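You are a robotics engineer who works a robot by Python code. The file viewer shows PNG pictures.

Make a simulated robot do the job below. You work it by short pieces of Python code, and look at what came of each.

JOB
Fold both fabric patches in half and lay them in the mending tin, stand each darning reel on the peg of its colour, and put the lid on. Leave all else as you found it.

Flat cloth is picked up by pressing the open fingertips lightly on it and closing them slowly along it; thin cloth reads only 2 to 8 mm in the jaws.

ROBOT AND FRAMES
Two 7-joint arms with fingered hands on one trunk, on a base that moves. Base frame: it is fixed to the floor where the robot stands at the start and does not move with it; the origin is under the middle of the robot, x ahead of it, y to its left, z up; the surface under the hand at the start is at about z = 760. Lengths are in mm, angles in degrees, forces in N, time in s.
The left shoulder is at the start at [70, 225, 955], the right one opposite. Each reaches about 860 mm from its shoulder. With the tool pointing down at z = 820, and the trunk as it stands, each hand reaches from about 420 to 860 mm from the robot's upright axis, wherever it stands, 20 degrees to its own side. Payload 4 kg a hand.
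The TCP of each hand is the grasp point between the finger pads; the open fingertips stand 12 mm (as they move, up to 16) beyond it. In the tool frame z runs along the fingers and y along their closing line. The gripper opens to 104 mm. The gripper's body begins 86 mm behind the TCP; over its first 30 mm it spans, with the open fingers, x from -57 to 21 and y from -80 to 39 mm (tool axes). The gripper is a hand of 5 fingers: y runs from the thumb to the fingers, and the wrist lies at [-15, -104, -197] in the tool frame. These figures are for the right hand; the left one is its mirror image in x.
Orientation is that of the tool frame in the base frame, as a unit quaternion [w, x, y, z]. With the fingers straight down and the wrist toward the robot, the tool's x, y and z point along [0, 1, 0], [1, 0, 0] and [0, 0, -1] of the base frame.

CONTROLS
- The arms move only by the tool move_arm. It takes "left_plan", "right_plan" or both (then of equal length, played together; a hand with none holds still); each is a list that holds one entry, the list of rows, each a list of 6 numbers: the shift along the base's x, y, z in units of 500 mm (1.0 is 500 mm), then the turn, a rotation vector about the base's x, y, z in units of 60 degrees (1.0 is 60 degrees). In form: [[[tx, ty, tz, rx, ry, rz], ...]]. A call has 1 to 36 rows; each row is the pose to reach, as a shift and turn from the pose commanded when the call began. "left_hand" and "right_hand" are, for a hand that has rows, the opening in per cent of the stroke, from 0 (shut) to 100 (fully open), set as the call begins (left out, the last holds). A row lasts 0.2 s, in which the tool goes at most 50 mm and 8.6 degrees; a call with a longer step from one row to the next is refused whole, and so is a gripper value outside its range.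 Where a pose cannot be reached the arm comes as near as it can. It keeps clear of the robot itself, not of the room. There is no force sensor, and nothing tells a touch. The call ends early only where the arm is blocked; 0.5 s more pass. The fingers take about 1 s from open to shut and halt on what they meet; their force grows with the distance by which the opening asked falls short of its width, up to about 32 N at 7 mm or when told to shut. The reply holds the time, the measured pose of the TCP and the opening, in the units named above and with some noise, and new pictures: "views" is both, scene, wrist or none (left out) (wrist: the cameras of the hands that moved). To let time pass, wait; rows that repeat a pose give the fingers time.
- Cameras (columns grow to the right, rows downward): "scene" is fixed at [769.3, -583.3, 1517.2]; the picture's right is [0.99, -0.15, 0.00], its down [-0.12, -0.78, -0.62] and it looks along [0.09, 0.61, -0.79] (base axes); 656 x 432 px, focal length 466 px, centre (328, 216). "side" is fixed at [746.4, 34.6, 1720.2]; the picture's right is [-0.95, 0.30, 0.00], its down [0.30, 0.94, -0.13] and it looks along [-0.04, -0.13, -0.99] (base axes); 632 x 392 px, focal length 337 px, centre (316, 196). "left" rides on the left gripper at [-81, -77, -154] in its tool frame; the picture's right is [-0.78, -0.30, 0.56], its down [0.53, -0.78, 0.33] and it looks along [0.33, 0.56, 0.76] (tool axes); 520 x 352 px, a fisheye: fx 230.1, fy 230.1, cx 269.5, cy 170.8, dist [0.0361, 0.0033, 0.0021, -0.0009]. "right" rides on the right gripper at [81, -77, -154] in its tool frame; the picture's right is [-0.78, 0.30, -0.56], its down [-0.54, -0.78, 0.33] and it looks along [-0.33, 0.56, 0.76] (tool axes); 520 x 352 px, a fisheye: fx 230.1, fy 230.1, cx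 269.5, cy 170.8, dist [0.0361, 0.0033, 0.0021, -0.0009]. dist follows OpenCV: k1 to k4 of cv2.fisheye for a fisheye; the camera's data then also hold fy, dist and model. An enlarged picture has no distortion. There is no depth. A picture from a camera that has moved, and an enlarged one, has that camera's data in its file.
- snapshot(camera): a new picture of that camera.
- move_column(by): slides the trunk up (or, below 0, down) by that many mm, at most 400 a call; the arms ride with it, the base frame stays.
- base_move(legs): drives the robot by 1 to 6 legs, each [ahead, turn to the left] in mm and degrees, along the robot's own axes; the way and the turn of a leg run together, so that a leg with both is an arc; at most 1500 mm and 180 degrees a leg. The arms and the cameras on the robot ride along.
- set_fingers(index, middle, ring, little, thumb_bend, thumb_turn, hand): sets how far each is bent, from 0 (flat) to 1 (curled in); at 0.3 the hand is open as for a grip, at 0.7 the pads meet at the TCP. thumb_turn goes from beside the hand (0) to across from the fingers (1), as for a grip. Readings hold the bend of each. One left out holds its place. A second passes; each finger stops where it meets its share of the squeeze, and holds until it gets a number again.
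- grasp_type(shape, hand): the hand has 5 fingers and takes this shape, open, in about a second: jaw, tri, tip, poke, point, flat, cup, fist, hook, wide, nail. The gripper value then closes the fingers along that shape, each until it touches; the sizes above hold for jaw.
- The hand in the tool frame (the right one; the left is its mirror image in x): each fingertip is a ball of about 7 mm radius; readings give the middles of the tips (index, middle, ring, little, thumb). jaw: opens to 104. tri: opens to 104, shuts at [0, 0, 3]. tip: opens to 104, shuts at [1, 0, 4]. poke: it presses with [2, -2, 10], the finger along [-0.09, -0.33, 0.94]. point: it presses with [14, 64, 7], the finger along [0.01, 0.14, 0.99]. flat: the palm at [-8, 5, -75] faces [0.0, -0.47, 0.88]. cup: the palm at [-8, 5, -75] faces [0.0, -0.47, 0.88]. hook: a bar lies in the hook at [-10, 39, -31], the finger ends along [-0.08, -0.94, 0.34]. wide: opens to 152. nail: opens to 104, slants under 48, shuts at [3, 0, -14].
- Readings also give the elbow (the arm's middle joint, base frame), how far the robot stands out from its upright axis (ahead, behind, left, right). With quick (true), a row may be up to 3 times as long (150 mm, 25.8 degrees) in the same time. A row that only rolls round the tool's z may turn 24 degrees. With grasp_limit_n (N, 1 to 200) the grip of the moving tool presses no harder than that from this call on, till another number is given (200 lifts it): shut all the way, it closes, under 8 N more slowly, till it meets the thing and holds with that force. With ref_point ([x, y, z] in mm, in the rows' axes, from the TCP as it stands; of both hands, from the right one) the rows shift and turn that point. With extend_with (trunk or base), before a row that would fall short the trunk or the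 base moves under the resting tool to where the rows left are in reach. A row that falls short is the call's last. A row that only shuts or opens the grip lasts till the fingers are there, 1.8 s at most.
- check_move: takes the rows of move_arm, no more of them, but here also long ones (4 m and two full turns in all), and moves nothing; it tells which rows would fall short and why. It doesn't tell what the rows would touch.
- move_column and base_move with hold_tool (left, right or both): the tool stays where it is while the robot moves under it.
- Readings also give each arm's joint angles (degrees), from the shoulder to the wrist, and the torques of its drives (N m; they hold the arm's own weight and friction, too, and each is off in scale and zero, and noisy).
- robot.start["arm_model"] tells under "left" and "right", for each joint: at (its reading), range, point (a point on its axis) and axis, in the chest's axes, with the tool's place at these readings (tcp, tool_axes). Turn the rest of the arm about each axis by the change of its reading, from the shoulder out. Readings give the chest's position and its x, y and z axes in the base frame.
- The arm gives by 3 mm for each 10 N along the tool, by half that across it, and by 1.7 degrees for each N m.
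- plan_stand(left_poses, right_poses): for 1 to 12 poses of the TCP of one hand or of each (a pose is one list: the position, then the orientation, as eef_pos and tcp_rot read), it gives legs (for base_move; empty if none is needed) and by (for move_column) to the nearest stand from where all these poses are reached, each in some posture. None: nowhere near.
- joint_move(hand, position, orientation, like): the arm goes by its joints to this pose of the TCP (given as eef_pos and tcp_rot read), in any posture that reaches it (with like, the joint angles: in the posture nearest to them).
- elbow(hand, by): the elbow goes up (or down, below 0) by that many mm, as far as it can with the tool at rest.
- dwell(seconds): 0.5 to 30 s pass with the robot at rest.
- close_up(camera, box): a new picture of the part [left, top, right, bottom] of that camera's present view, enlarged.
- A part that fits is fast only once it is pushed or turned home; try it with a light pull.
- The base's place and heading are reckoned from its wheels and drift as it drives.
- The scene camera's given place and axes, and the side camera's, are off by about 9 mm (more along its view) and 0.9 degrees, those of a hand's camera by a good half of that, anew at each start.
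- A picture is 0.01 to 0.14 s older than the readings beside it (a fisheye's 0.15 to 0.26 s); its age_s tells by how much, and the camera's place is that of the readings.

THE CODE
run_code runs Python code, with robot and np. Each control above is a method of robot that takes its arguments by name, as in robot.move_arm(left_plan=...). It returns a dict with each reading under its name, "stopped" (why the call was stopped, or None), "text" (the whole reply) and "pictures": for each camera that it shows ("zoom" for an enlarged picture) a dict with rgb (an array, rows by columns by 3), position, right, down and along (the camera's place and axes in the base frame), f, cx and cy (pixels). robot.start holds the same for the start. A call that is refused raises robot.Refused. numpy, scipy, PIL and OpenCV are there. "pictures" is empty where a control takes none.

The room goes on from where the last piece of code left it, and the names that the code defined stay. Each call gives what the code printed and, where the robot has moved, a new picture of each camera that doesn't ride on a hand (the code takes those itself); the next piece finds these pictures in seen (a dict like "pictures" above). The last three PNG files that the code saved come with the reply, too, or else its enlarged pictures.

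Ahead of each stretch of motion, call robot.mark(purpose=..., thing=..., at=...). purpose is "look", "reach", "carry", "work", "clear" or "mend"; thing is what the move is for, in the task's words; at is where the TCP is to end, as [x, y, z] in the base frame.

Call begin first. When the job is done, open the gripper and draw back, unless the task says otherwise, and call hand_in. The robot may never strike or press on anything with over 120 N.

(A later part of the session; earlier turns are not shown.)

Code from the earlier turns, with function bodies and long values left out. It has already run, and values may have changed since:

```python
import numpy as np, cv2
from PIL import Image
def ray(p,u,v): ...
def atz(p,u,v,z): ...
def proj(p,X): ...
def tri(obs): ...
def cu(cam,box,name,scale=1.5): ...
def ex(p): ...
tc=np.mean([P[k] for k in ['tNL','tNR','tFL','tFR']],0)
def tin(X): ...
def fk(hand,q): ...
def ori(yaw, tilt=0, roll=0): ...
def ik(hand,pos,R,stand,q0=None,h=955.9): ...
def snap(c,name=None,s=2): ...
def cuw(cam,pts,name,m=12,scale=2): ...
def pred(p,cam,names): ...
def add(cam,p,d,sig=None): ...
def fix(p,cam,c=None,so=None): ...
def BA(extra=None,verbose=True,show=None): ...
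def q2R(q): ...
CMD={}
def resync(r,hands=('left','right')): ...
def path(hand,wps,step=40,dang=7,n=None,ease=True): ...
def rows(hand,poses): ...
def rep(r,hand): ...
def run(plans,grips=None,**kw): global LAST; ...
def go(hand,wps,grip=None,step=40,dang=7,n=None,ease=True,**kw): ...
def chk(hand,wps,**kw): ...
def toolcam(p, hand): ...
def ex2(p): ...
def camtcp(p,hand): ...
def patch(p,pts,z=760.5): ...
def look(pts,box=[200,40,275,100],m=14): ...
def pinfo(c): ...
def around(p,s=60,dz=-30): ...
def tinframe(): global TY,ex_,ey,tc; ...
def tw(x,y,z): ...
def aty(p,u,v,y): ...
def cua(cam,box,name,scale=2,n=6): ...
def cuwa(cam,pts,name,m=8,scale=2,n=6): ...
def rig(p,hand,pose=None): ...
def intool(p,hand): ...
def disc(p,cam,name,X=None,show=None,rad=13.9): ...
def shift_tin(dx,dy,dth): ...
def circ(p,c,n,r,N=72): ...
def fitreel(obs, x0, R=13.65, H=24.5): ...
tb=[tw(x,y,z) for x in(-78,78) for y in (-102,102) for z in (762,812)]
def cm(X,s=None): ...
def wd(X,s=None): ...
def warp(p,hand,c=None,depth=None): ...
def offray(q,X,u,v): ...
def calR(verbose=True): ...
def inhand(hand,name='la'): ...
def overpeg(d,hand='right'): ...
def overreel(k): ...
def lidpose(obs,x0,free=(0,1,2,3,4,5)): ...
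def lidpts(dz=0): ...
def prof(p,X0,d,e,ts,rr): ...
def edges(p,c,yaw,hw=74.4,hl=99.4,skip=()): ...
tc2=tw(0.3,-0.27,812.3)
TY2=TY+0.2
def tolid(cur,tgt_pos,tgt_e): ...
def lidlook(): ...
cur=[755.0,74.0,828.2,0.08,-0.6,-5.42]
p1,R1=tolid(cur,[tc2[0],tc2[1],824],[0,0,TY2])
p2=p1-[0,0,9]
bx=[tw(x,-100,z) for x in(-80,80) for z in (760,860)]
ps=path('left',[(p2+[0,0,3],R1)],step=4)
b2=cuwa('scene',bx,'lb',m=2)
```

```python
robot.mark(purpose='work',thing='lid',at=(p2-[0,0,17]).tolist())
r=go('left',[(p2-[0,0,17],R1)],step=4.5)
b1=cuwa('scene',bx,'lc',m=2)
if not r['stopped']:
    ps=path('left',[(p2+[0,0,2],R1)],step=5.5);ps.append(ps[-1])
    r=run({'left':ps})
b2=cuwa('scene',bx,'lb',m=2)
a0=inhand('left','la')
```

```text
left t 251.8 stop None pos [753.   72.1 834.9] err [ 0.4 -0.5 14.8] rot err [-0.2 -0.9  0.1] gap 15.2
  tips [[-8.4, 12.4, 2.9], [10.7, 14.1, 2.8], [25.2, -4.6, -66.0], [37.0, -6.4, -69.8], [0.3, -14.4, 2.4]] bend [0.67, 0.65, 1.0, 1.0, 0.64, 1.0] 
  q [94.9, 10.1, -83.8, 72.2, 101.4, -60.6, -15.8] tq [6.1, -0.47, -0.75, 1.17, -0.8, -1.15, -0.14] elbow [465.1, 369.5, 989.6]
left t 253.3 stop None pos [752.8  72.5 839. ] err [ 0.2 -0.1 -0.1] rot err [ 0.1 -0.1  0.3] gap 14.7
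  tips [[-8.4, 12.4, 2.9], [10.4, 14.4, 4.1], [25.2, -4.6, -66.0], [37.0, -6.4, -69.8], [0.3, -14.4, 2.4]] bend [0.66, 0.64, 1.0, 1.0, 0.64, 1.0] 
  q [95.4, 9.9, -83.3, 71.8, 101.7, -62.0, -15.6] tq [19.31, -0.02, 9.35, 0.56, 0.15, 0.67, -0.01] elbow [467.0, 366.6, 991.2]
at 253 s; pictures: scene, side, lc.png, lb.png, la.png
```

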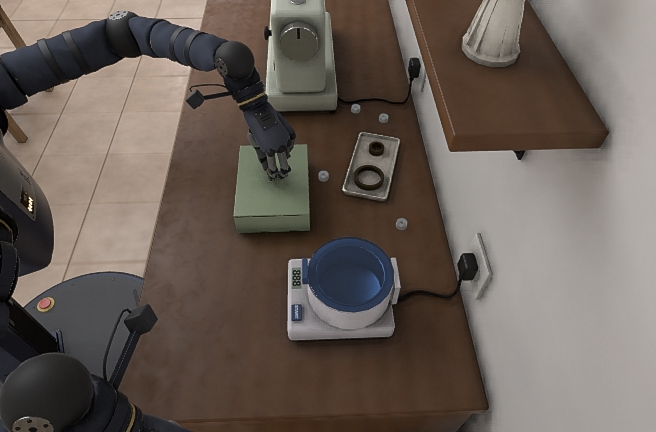

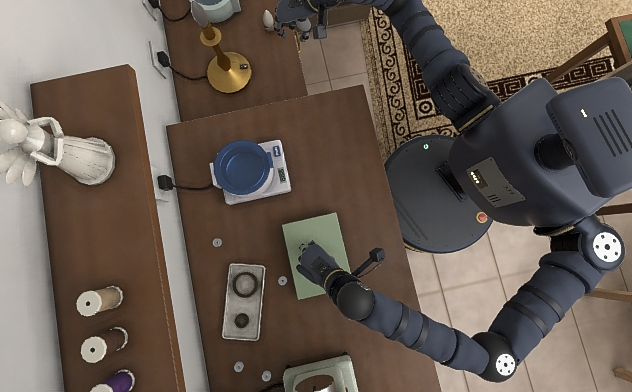

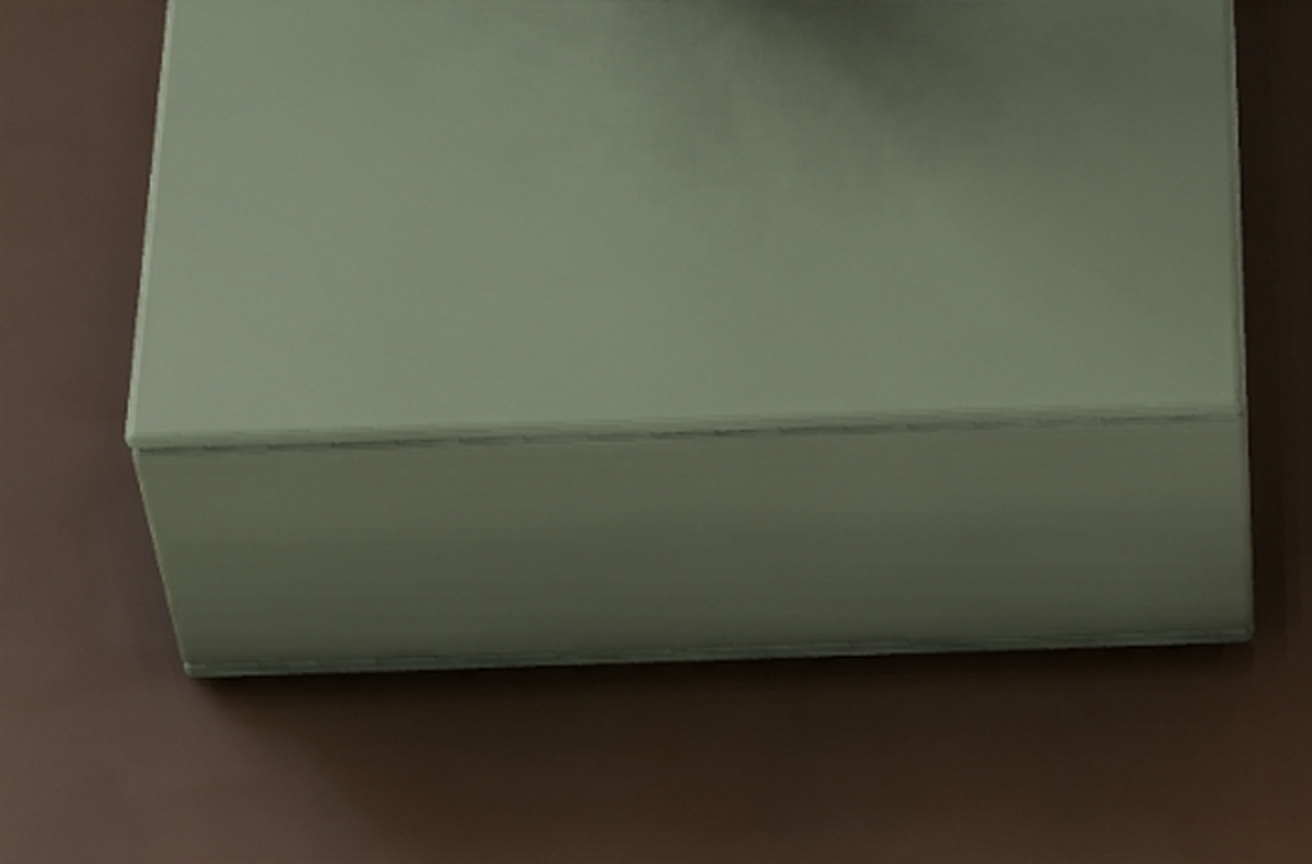

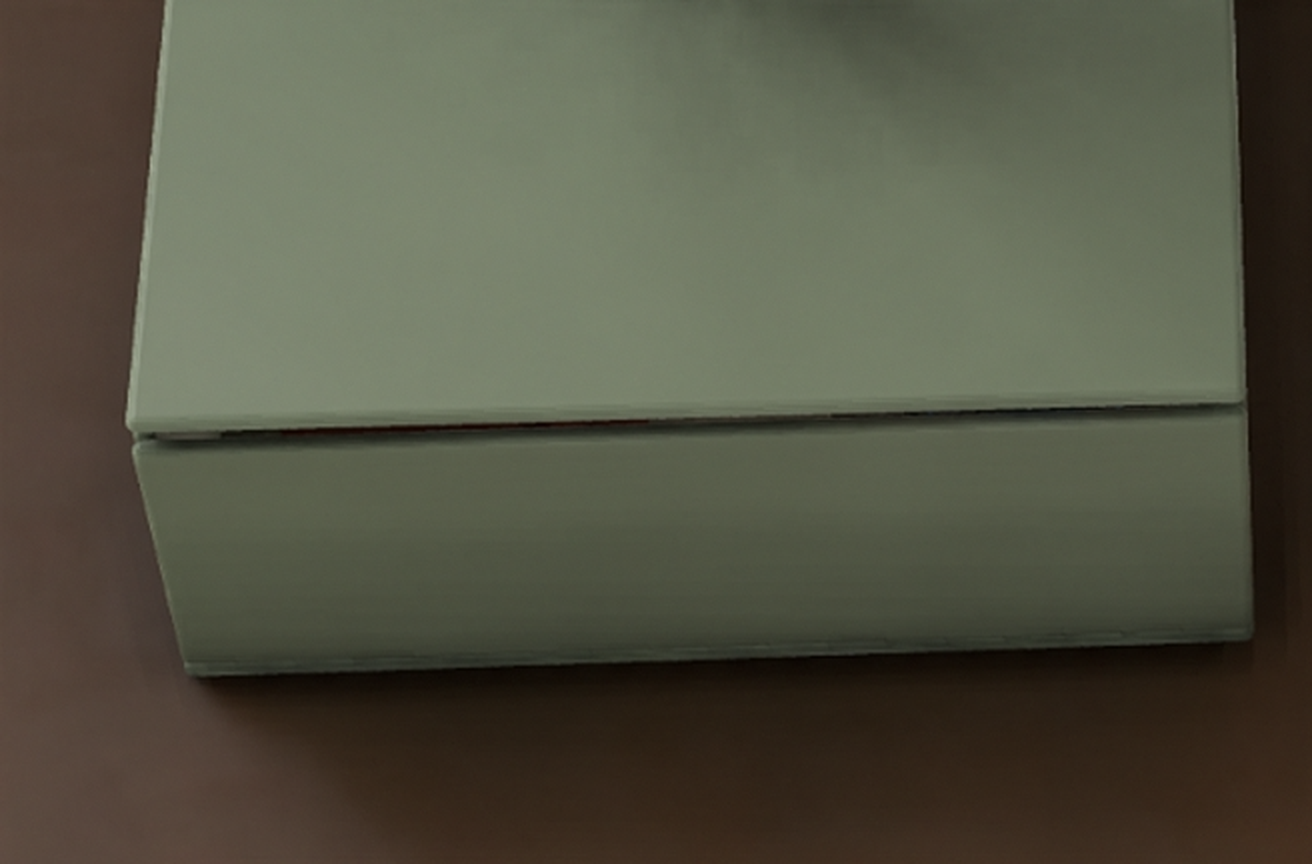

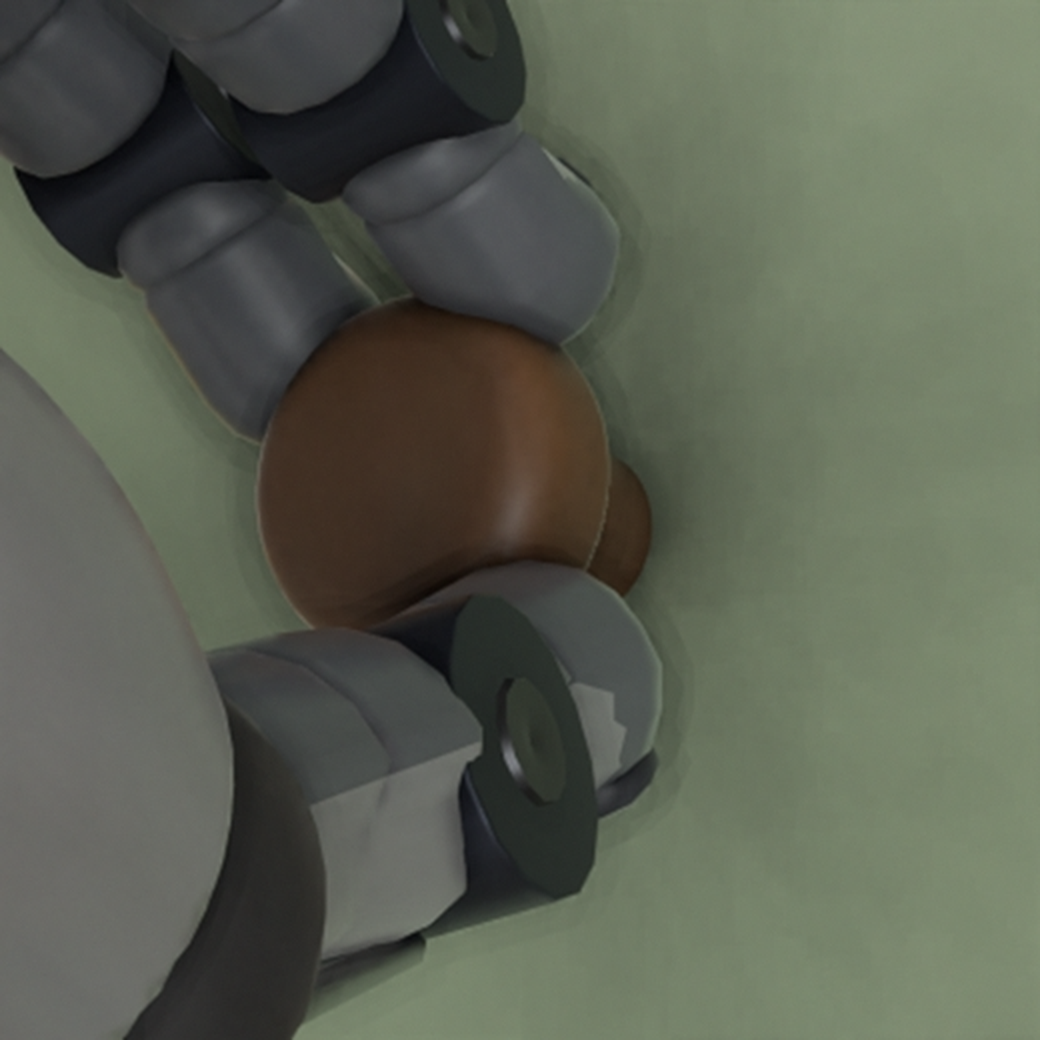

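```python
robot.mark(purpose='carry',thing='lid',at=(p2-[0,0,2.5]).tolist())
p3=p2-[0,0,2.5]
r=go('left',[(p3,R1)],step=2.5)
end=np.array([640,240,930.])
robot.mark(purpose='clear',thing='lid',at=end.tolist())
r=run({'left':[(p3,R1)]*3},{'left':45})
pl_=path('left',[(p3+[0,0,32],R1),(p3+[-35,50,72],ori(-50)),(end,ori(-25))],step=38)
r=run({'left':pl_,'right':[CMD['right']]},{'left':100,'right':100})
b2=cuwa('scene',tb+[tc+[0,0,30]],'lb',m=4);cs=cuwa('side',tb,'lc',m=3);Cs=fix(cs,'side')
eo=edges(Cs,np.array([tc2[0],tc2[1],814]),TY2,75,100)
a2=cuwa('left',tb,'la',m=6,n=1)
```

```text
left t 253.9 stop None pos [752.9  73.1 836.5] err [0.3 0.5 1.9] rot err [ 0.1 -0.1  0.3] gap 14.7
  tips [[-8.4, 12.4, 2.9], [10.4, 14.4, 4.1], [25.2, -4.6, -66.0], [37.0, -6.4, -69.8], [0.3, -14.4, 2.4]] bend [0.67, 0.64, 1.0, 1.0, 0.64, 1.0] 
  q [95.1, 10.1, -83.3, 72.1, 101.4, -61.7, -15.6] tq [16.45, 0.16, 7.63, 1.05, 0.14, 0.47, 0.03] elbow [466.1, 371.2, 988.4]
left t 255.7 stop None pos [752.5  72.7 834.4] err [-0.1  0.1 -0.2] rot err [ 0.1 -0.1  0.3] gap 47.5
  tips [[-9.5, 30.2, 3.6], [9.1, 31.1, 3.6], [25.2, -7.0, -56.3], [37.1, -7.6, -62.0], [-0.4, -32.1, 2.4]] bend [0.52, 0.52, 0.95, 0.96, 0.52, 1.0] 
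  q [94.9, 10.1, -83.4, 72.1, 101.3, -61.7, -15.6] tq [18.58, 0.37, 8.71, 0.44, 0.11, 0.6, -0.02] elbow [464.8, 371.8, 987.7]
left t 257.9 stop None pos [641.6 238.7 930. ] err [ 1.6 -1.3  0. ] rot err [-0.  -0.2  0.3] gap 97.6
  tips [[-8.7, 53.7, 4.0], [8.6, 59.3, 3.2], [25.2, -7.0, -56.3], [37.1, -7.6, -62.0], [-0.1, -59.6, 1.3]] bend [0.32, 0.3, 0.95, 0.96, 0.34, 0.98] 
  q [111.3, 43.0, -85.2, 106.8, 94.7, -69.5, 25.6] tq [14.32, -1.58, 8.38, -2.12, -0.3, 0.47, -0.08] elbow [330.2, 510.3, 1048.8]
right t 257.9 stop None pos [ 638.5 -479.6  915. ] err [-1.5  0.4  0. ] rot err [-0.2  0.4  0.2] gap 101.7
  tips [[-0.1, 56.7, 2.6], [-8.1, -3.8, -46.3], [-25.7, -6.7, -55.2], [-34.8, -7.7, -62.6], [0.4, -59.1, 2.0]] bend [0.31, 0.93, 0.95, 0.96, 0.3, 0.97] 
  q [133.1, 111.1, -86.7, 116.0, -114.9, 108.8, -143.1] tq [0.28, -11.46, 3.34, -0.45, -0.19, -0.68, -0.11] elbow [326.6, -517.1, 888.5]
{'far': [75.0, -0.0, 0.95], 'near': [75.3, 0.02, 1.0], 'left': [101.43, 0.0, 1.0], 'right': [99.92, -0.04, 1.0]}
at 261 s; pictures: scene, side, lb.png, lc.png, la.png
```

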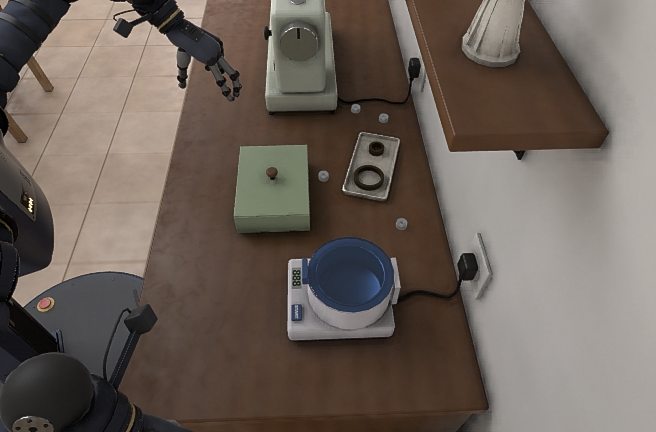

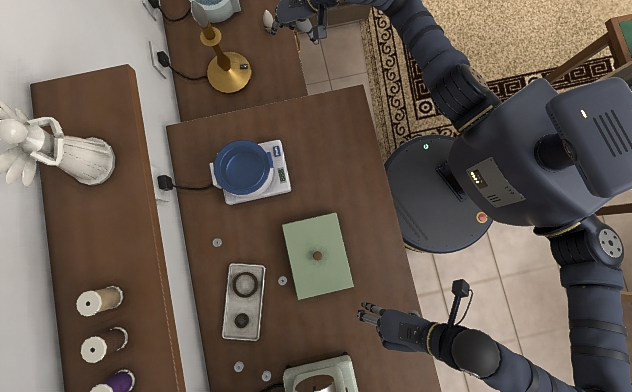

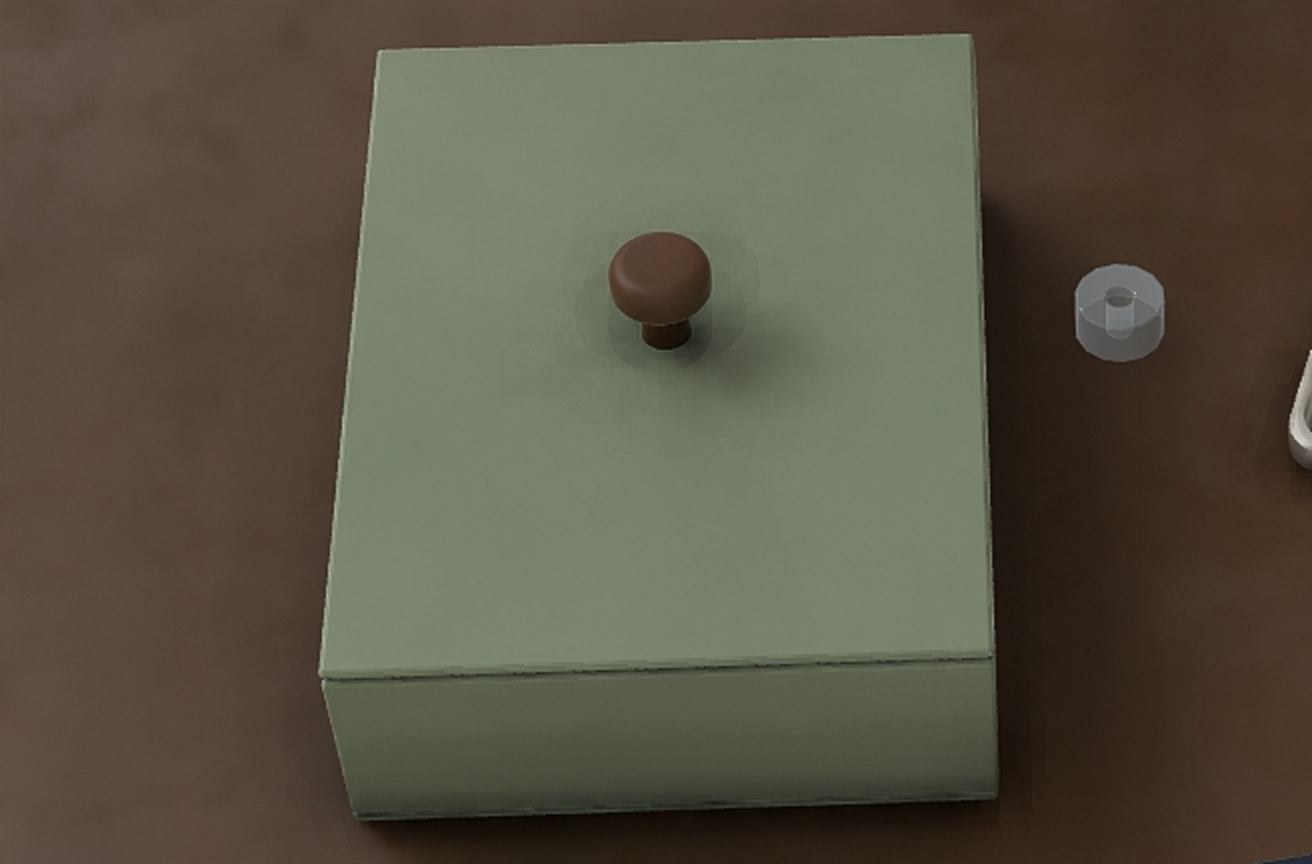

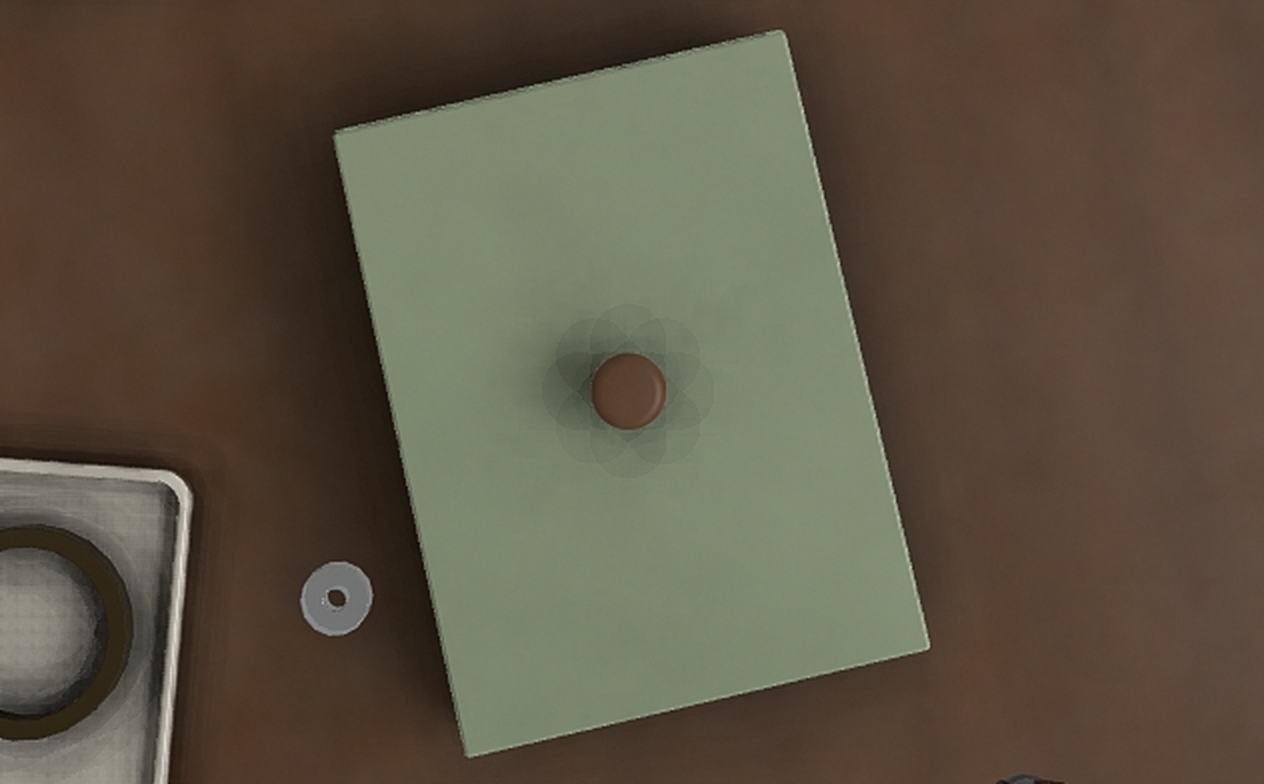

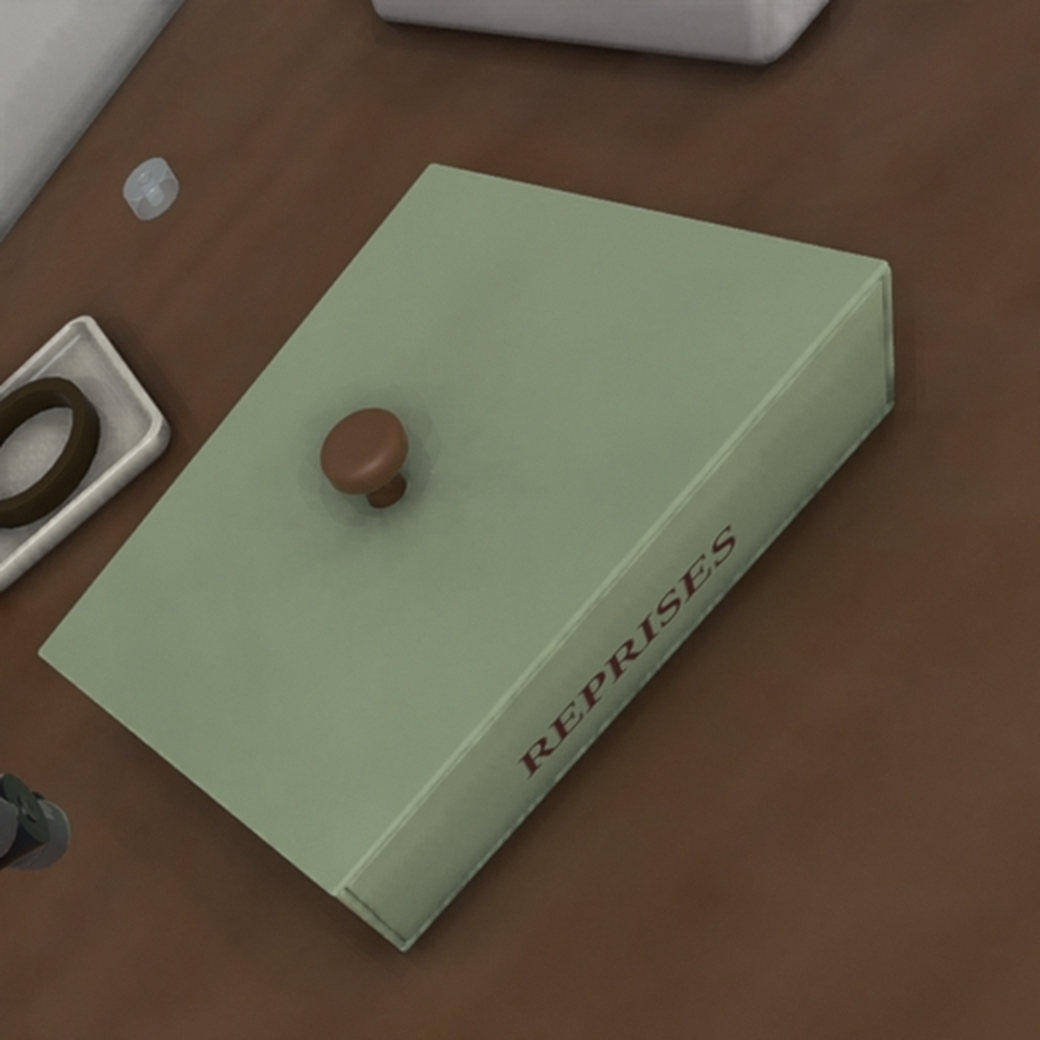

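```python
for cam,nm in (('scene','la'),('side','lb')):
    s0=robot.start['pictures'][cam]['rgb'];s1=snap(cam)['rgb']
    im=Image.fromarray(np.vstack([s0,s1]));im.resize((im.width*3//2,im.height*3//2),Image.LANCZOS).save(nm+'.png')
```

```text
at 264 s; pictures: la.png, lb.png
```

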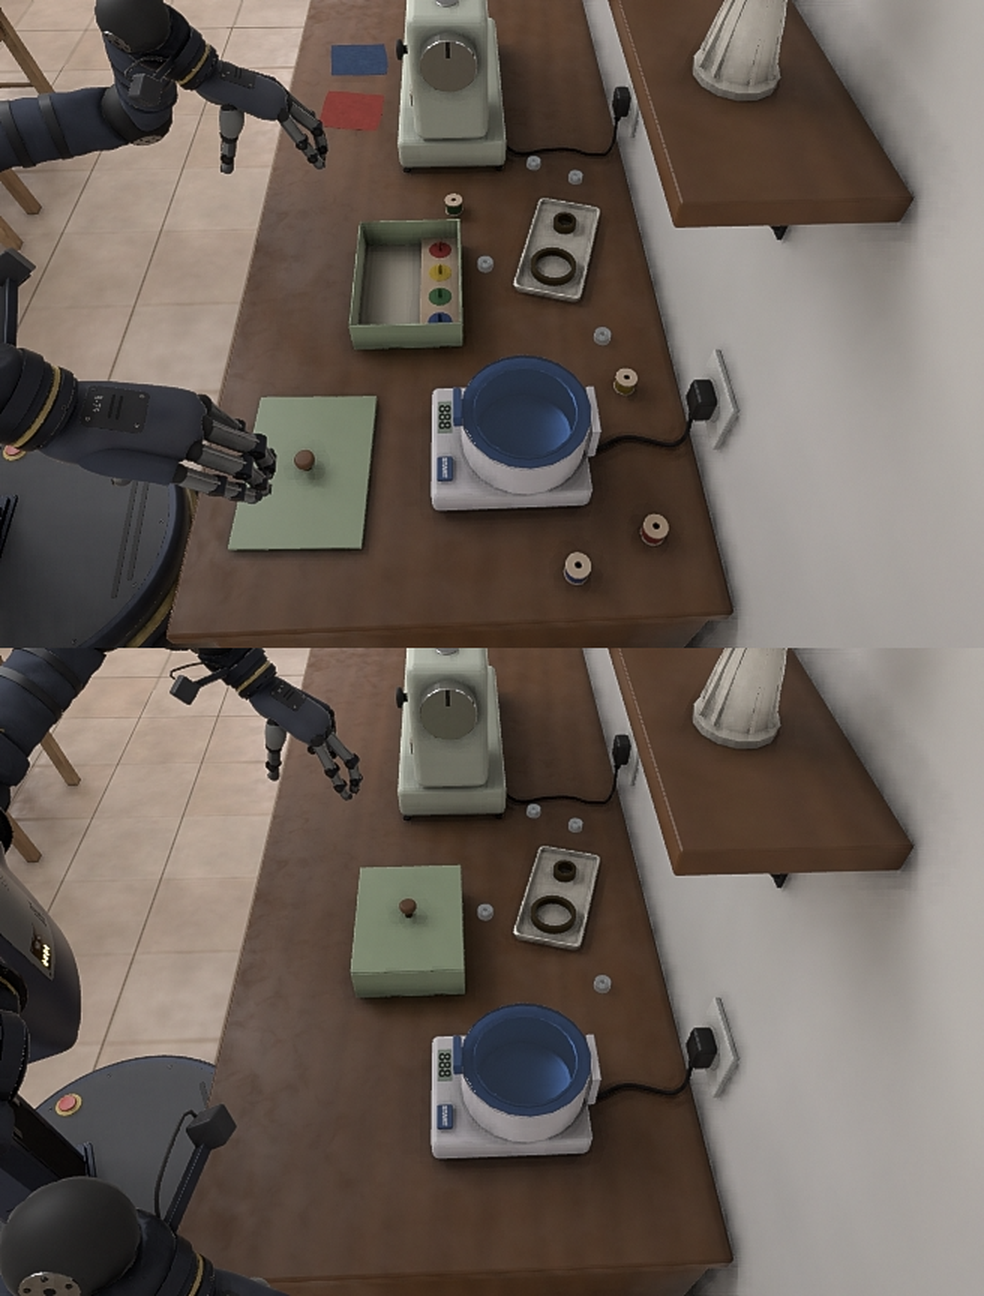

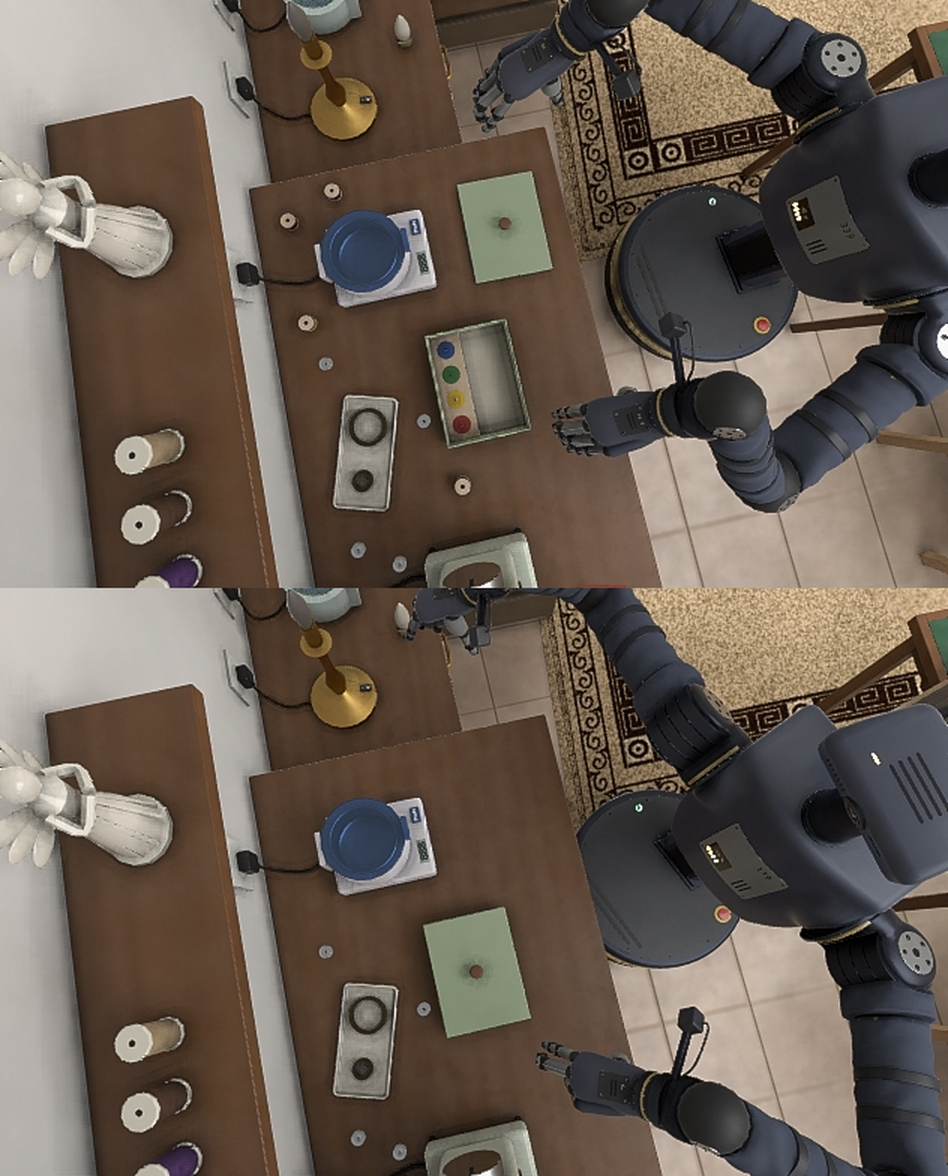

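Request:
hand_in()

```text
Handed in.
```

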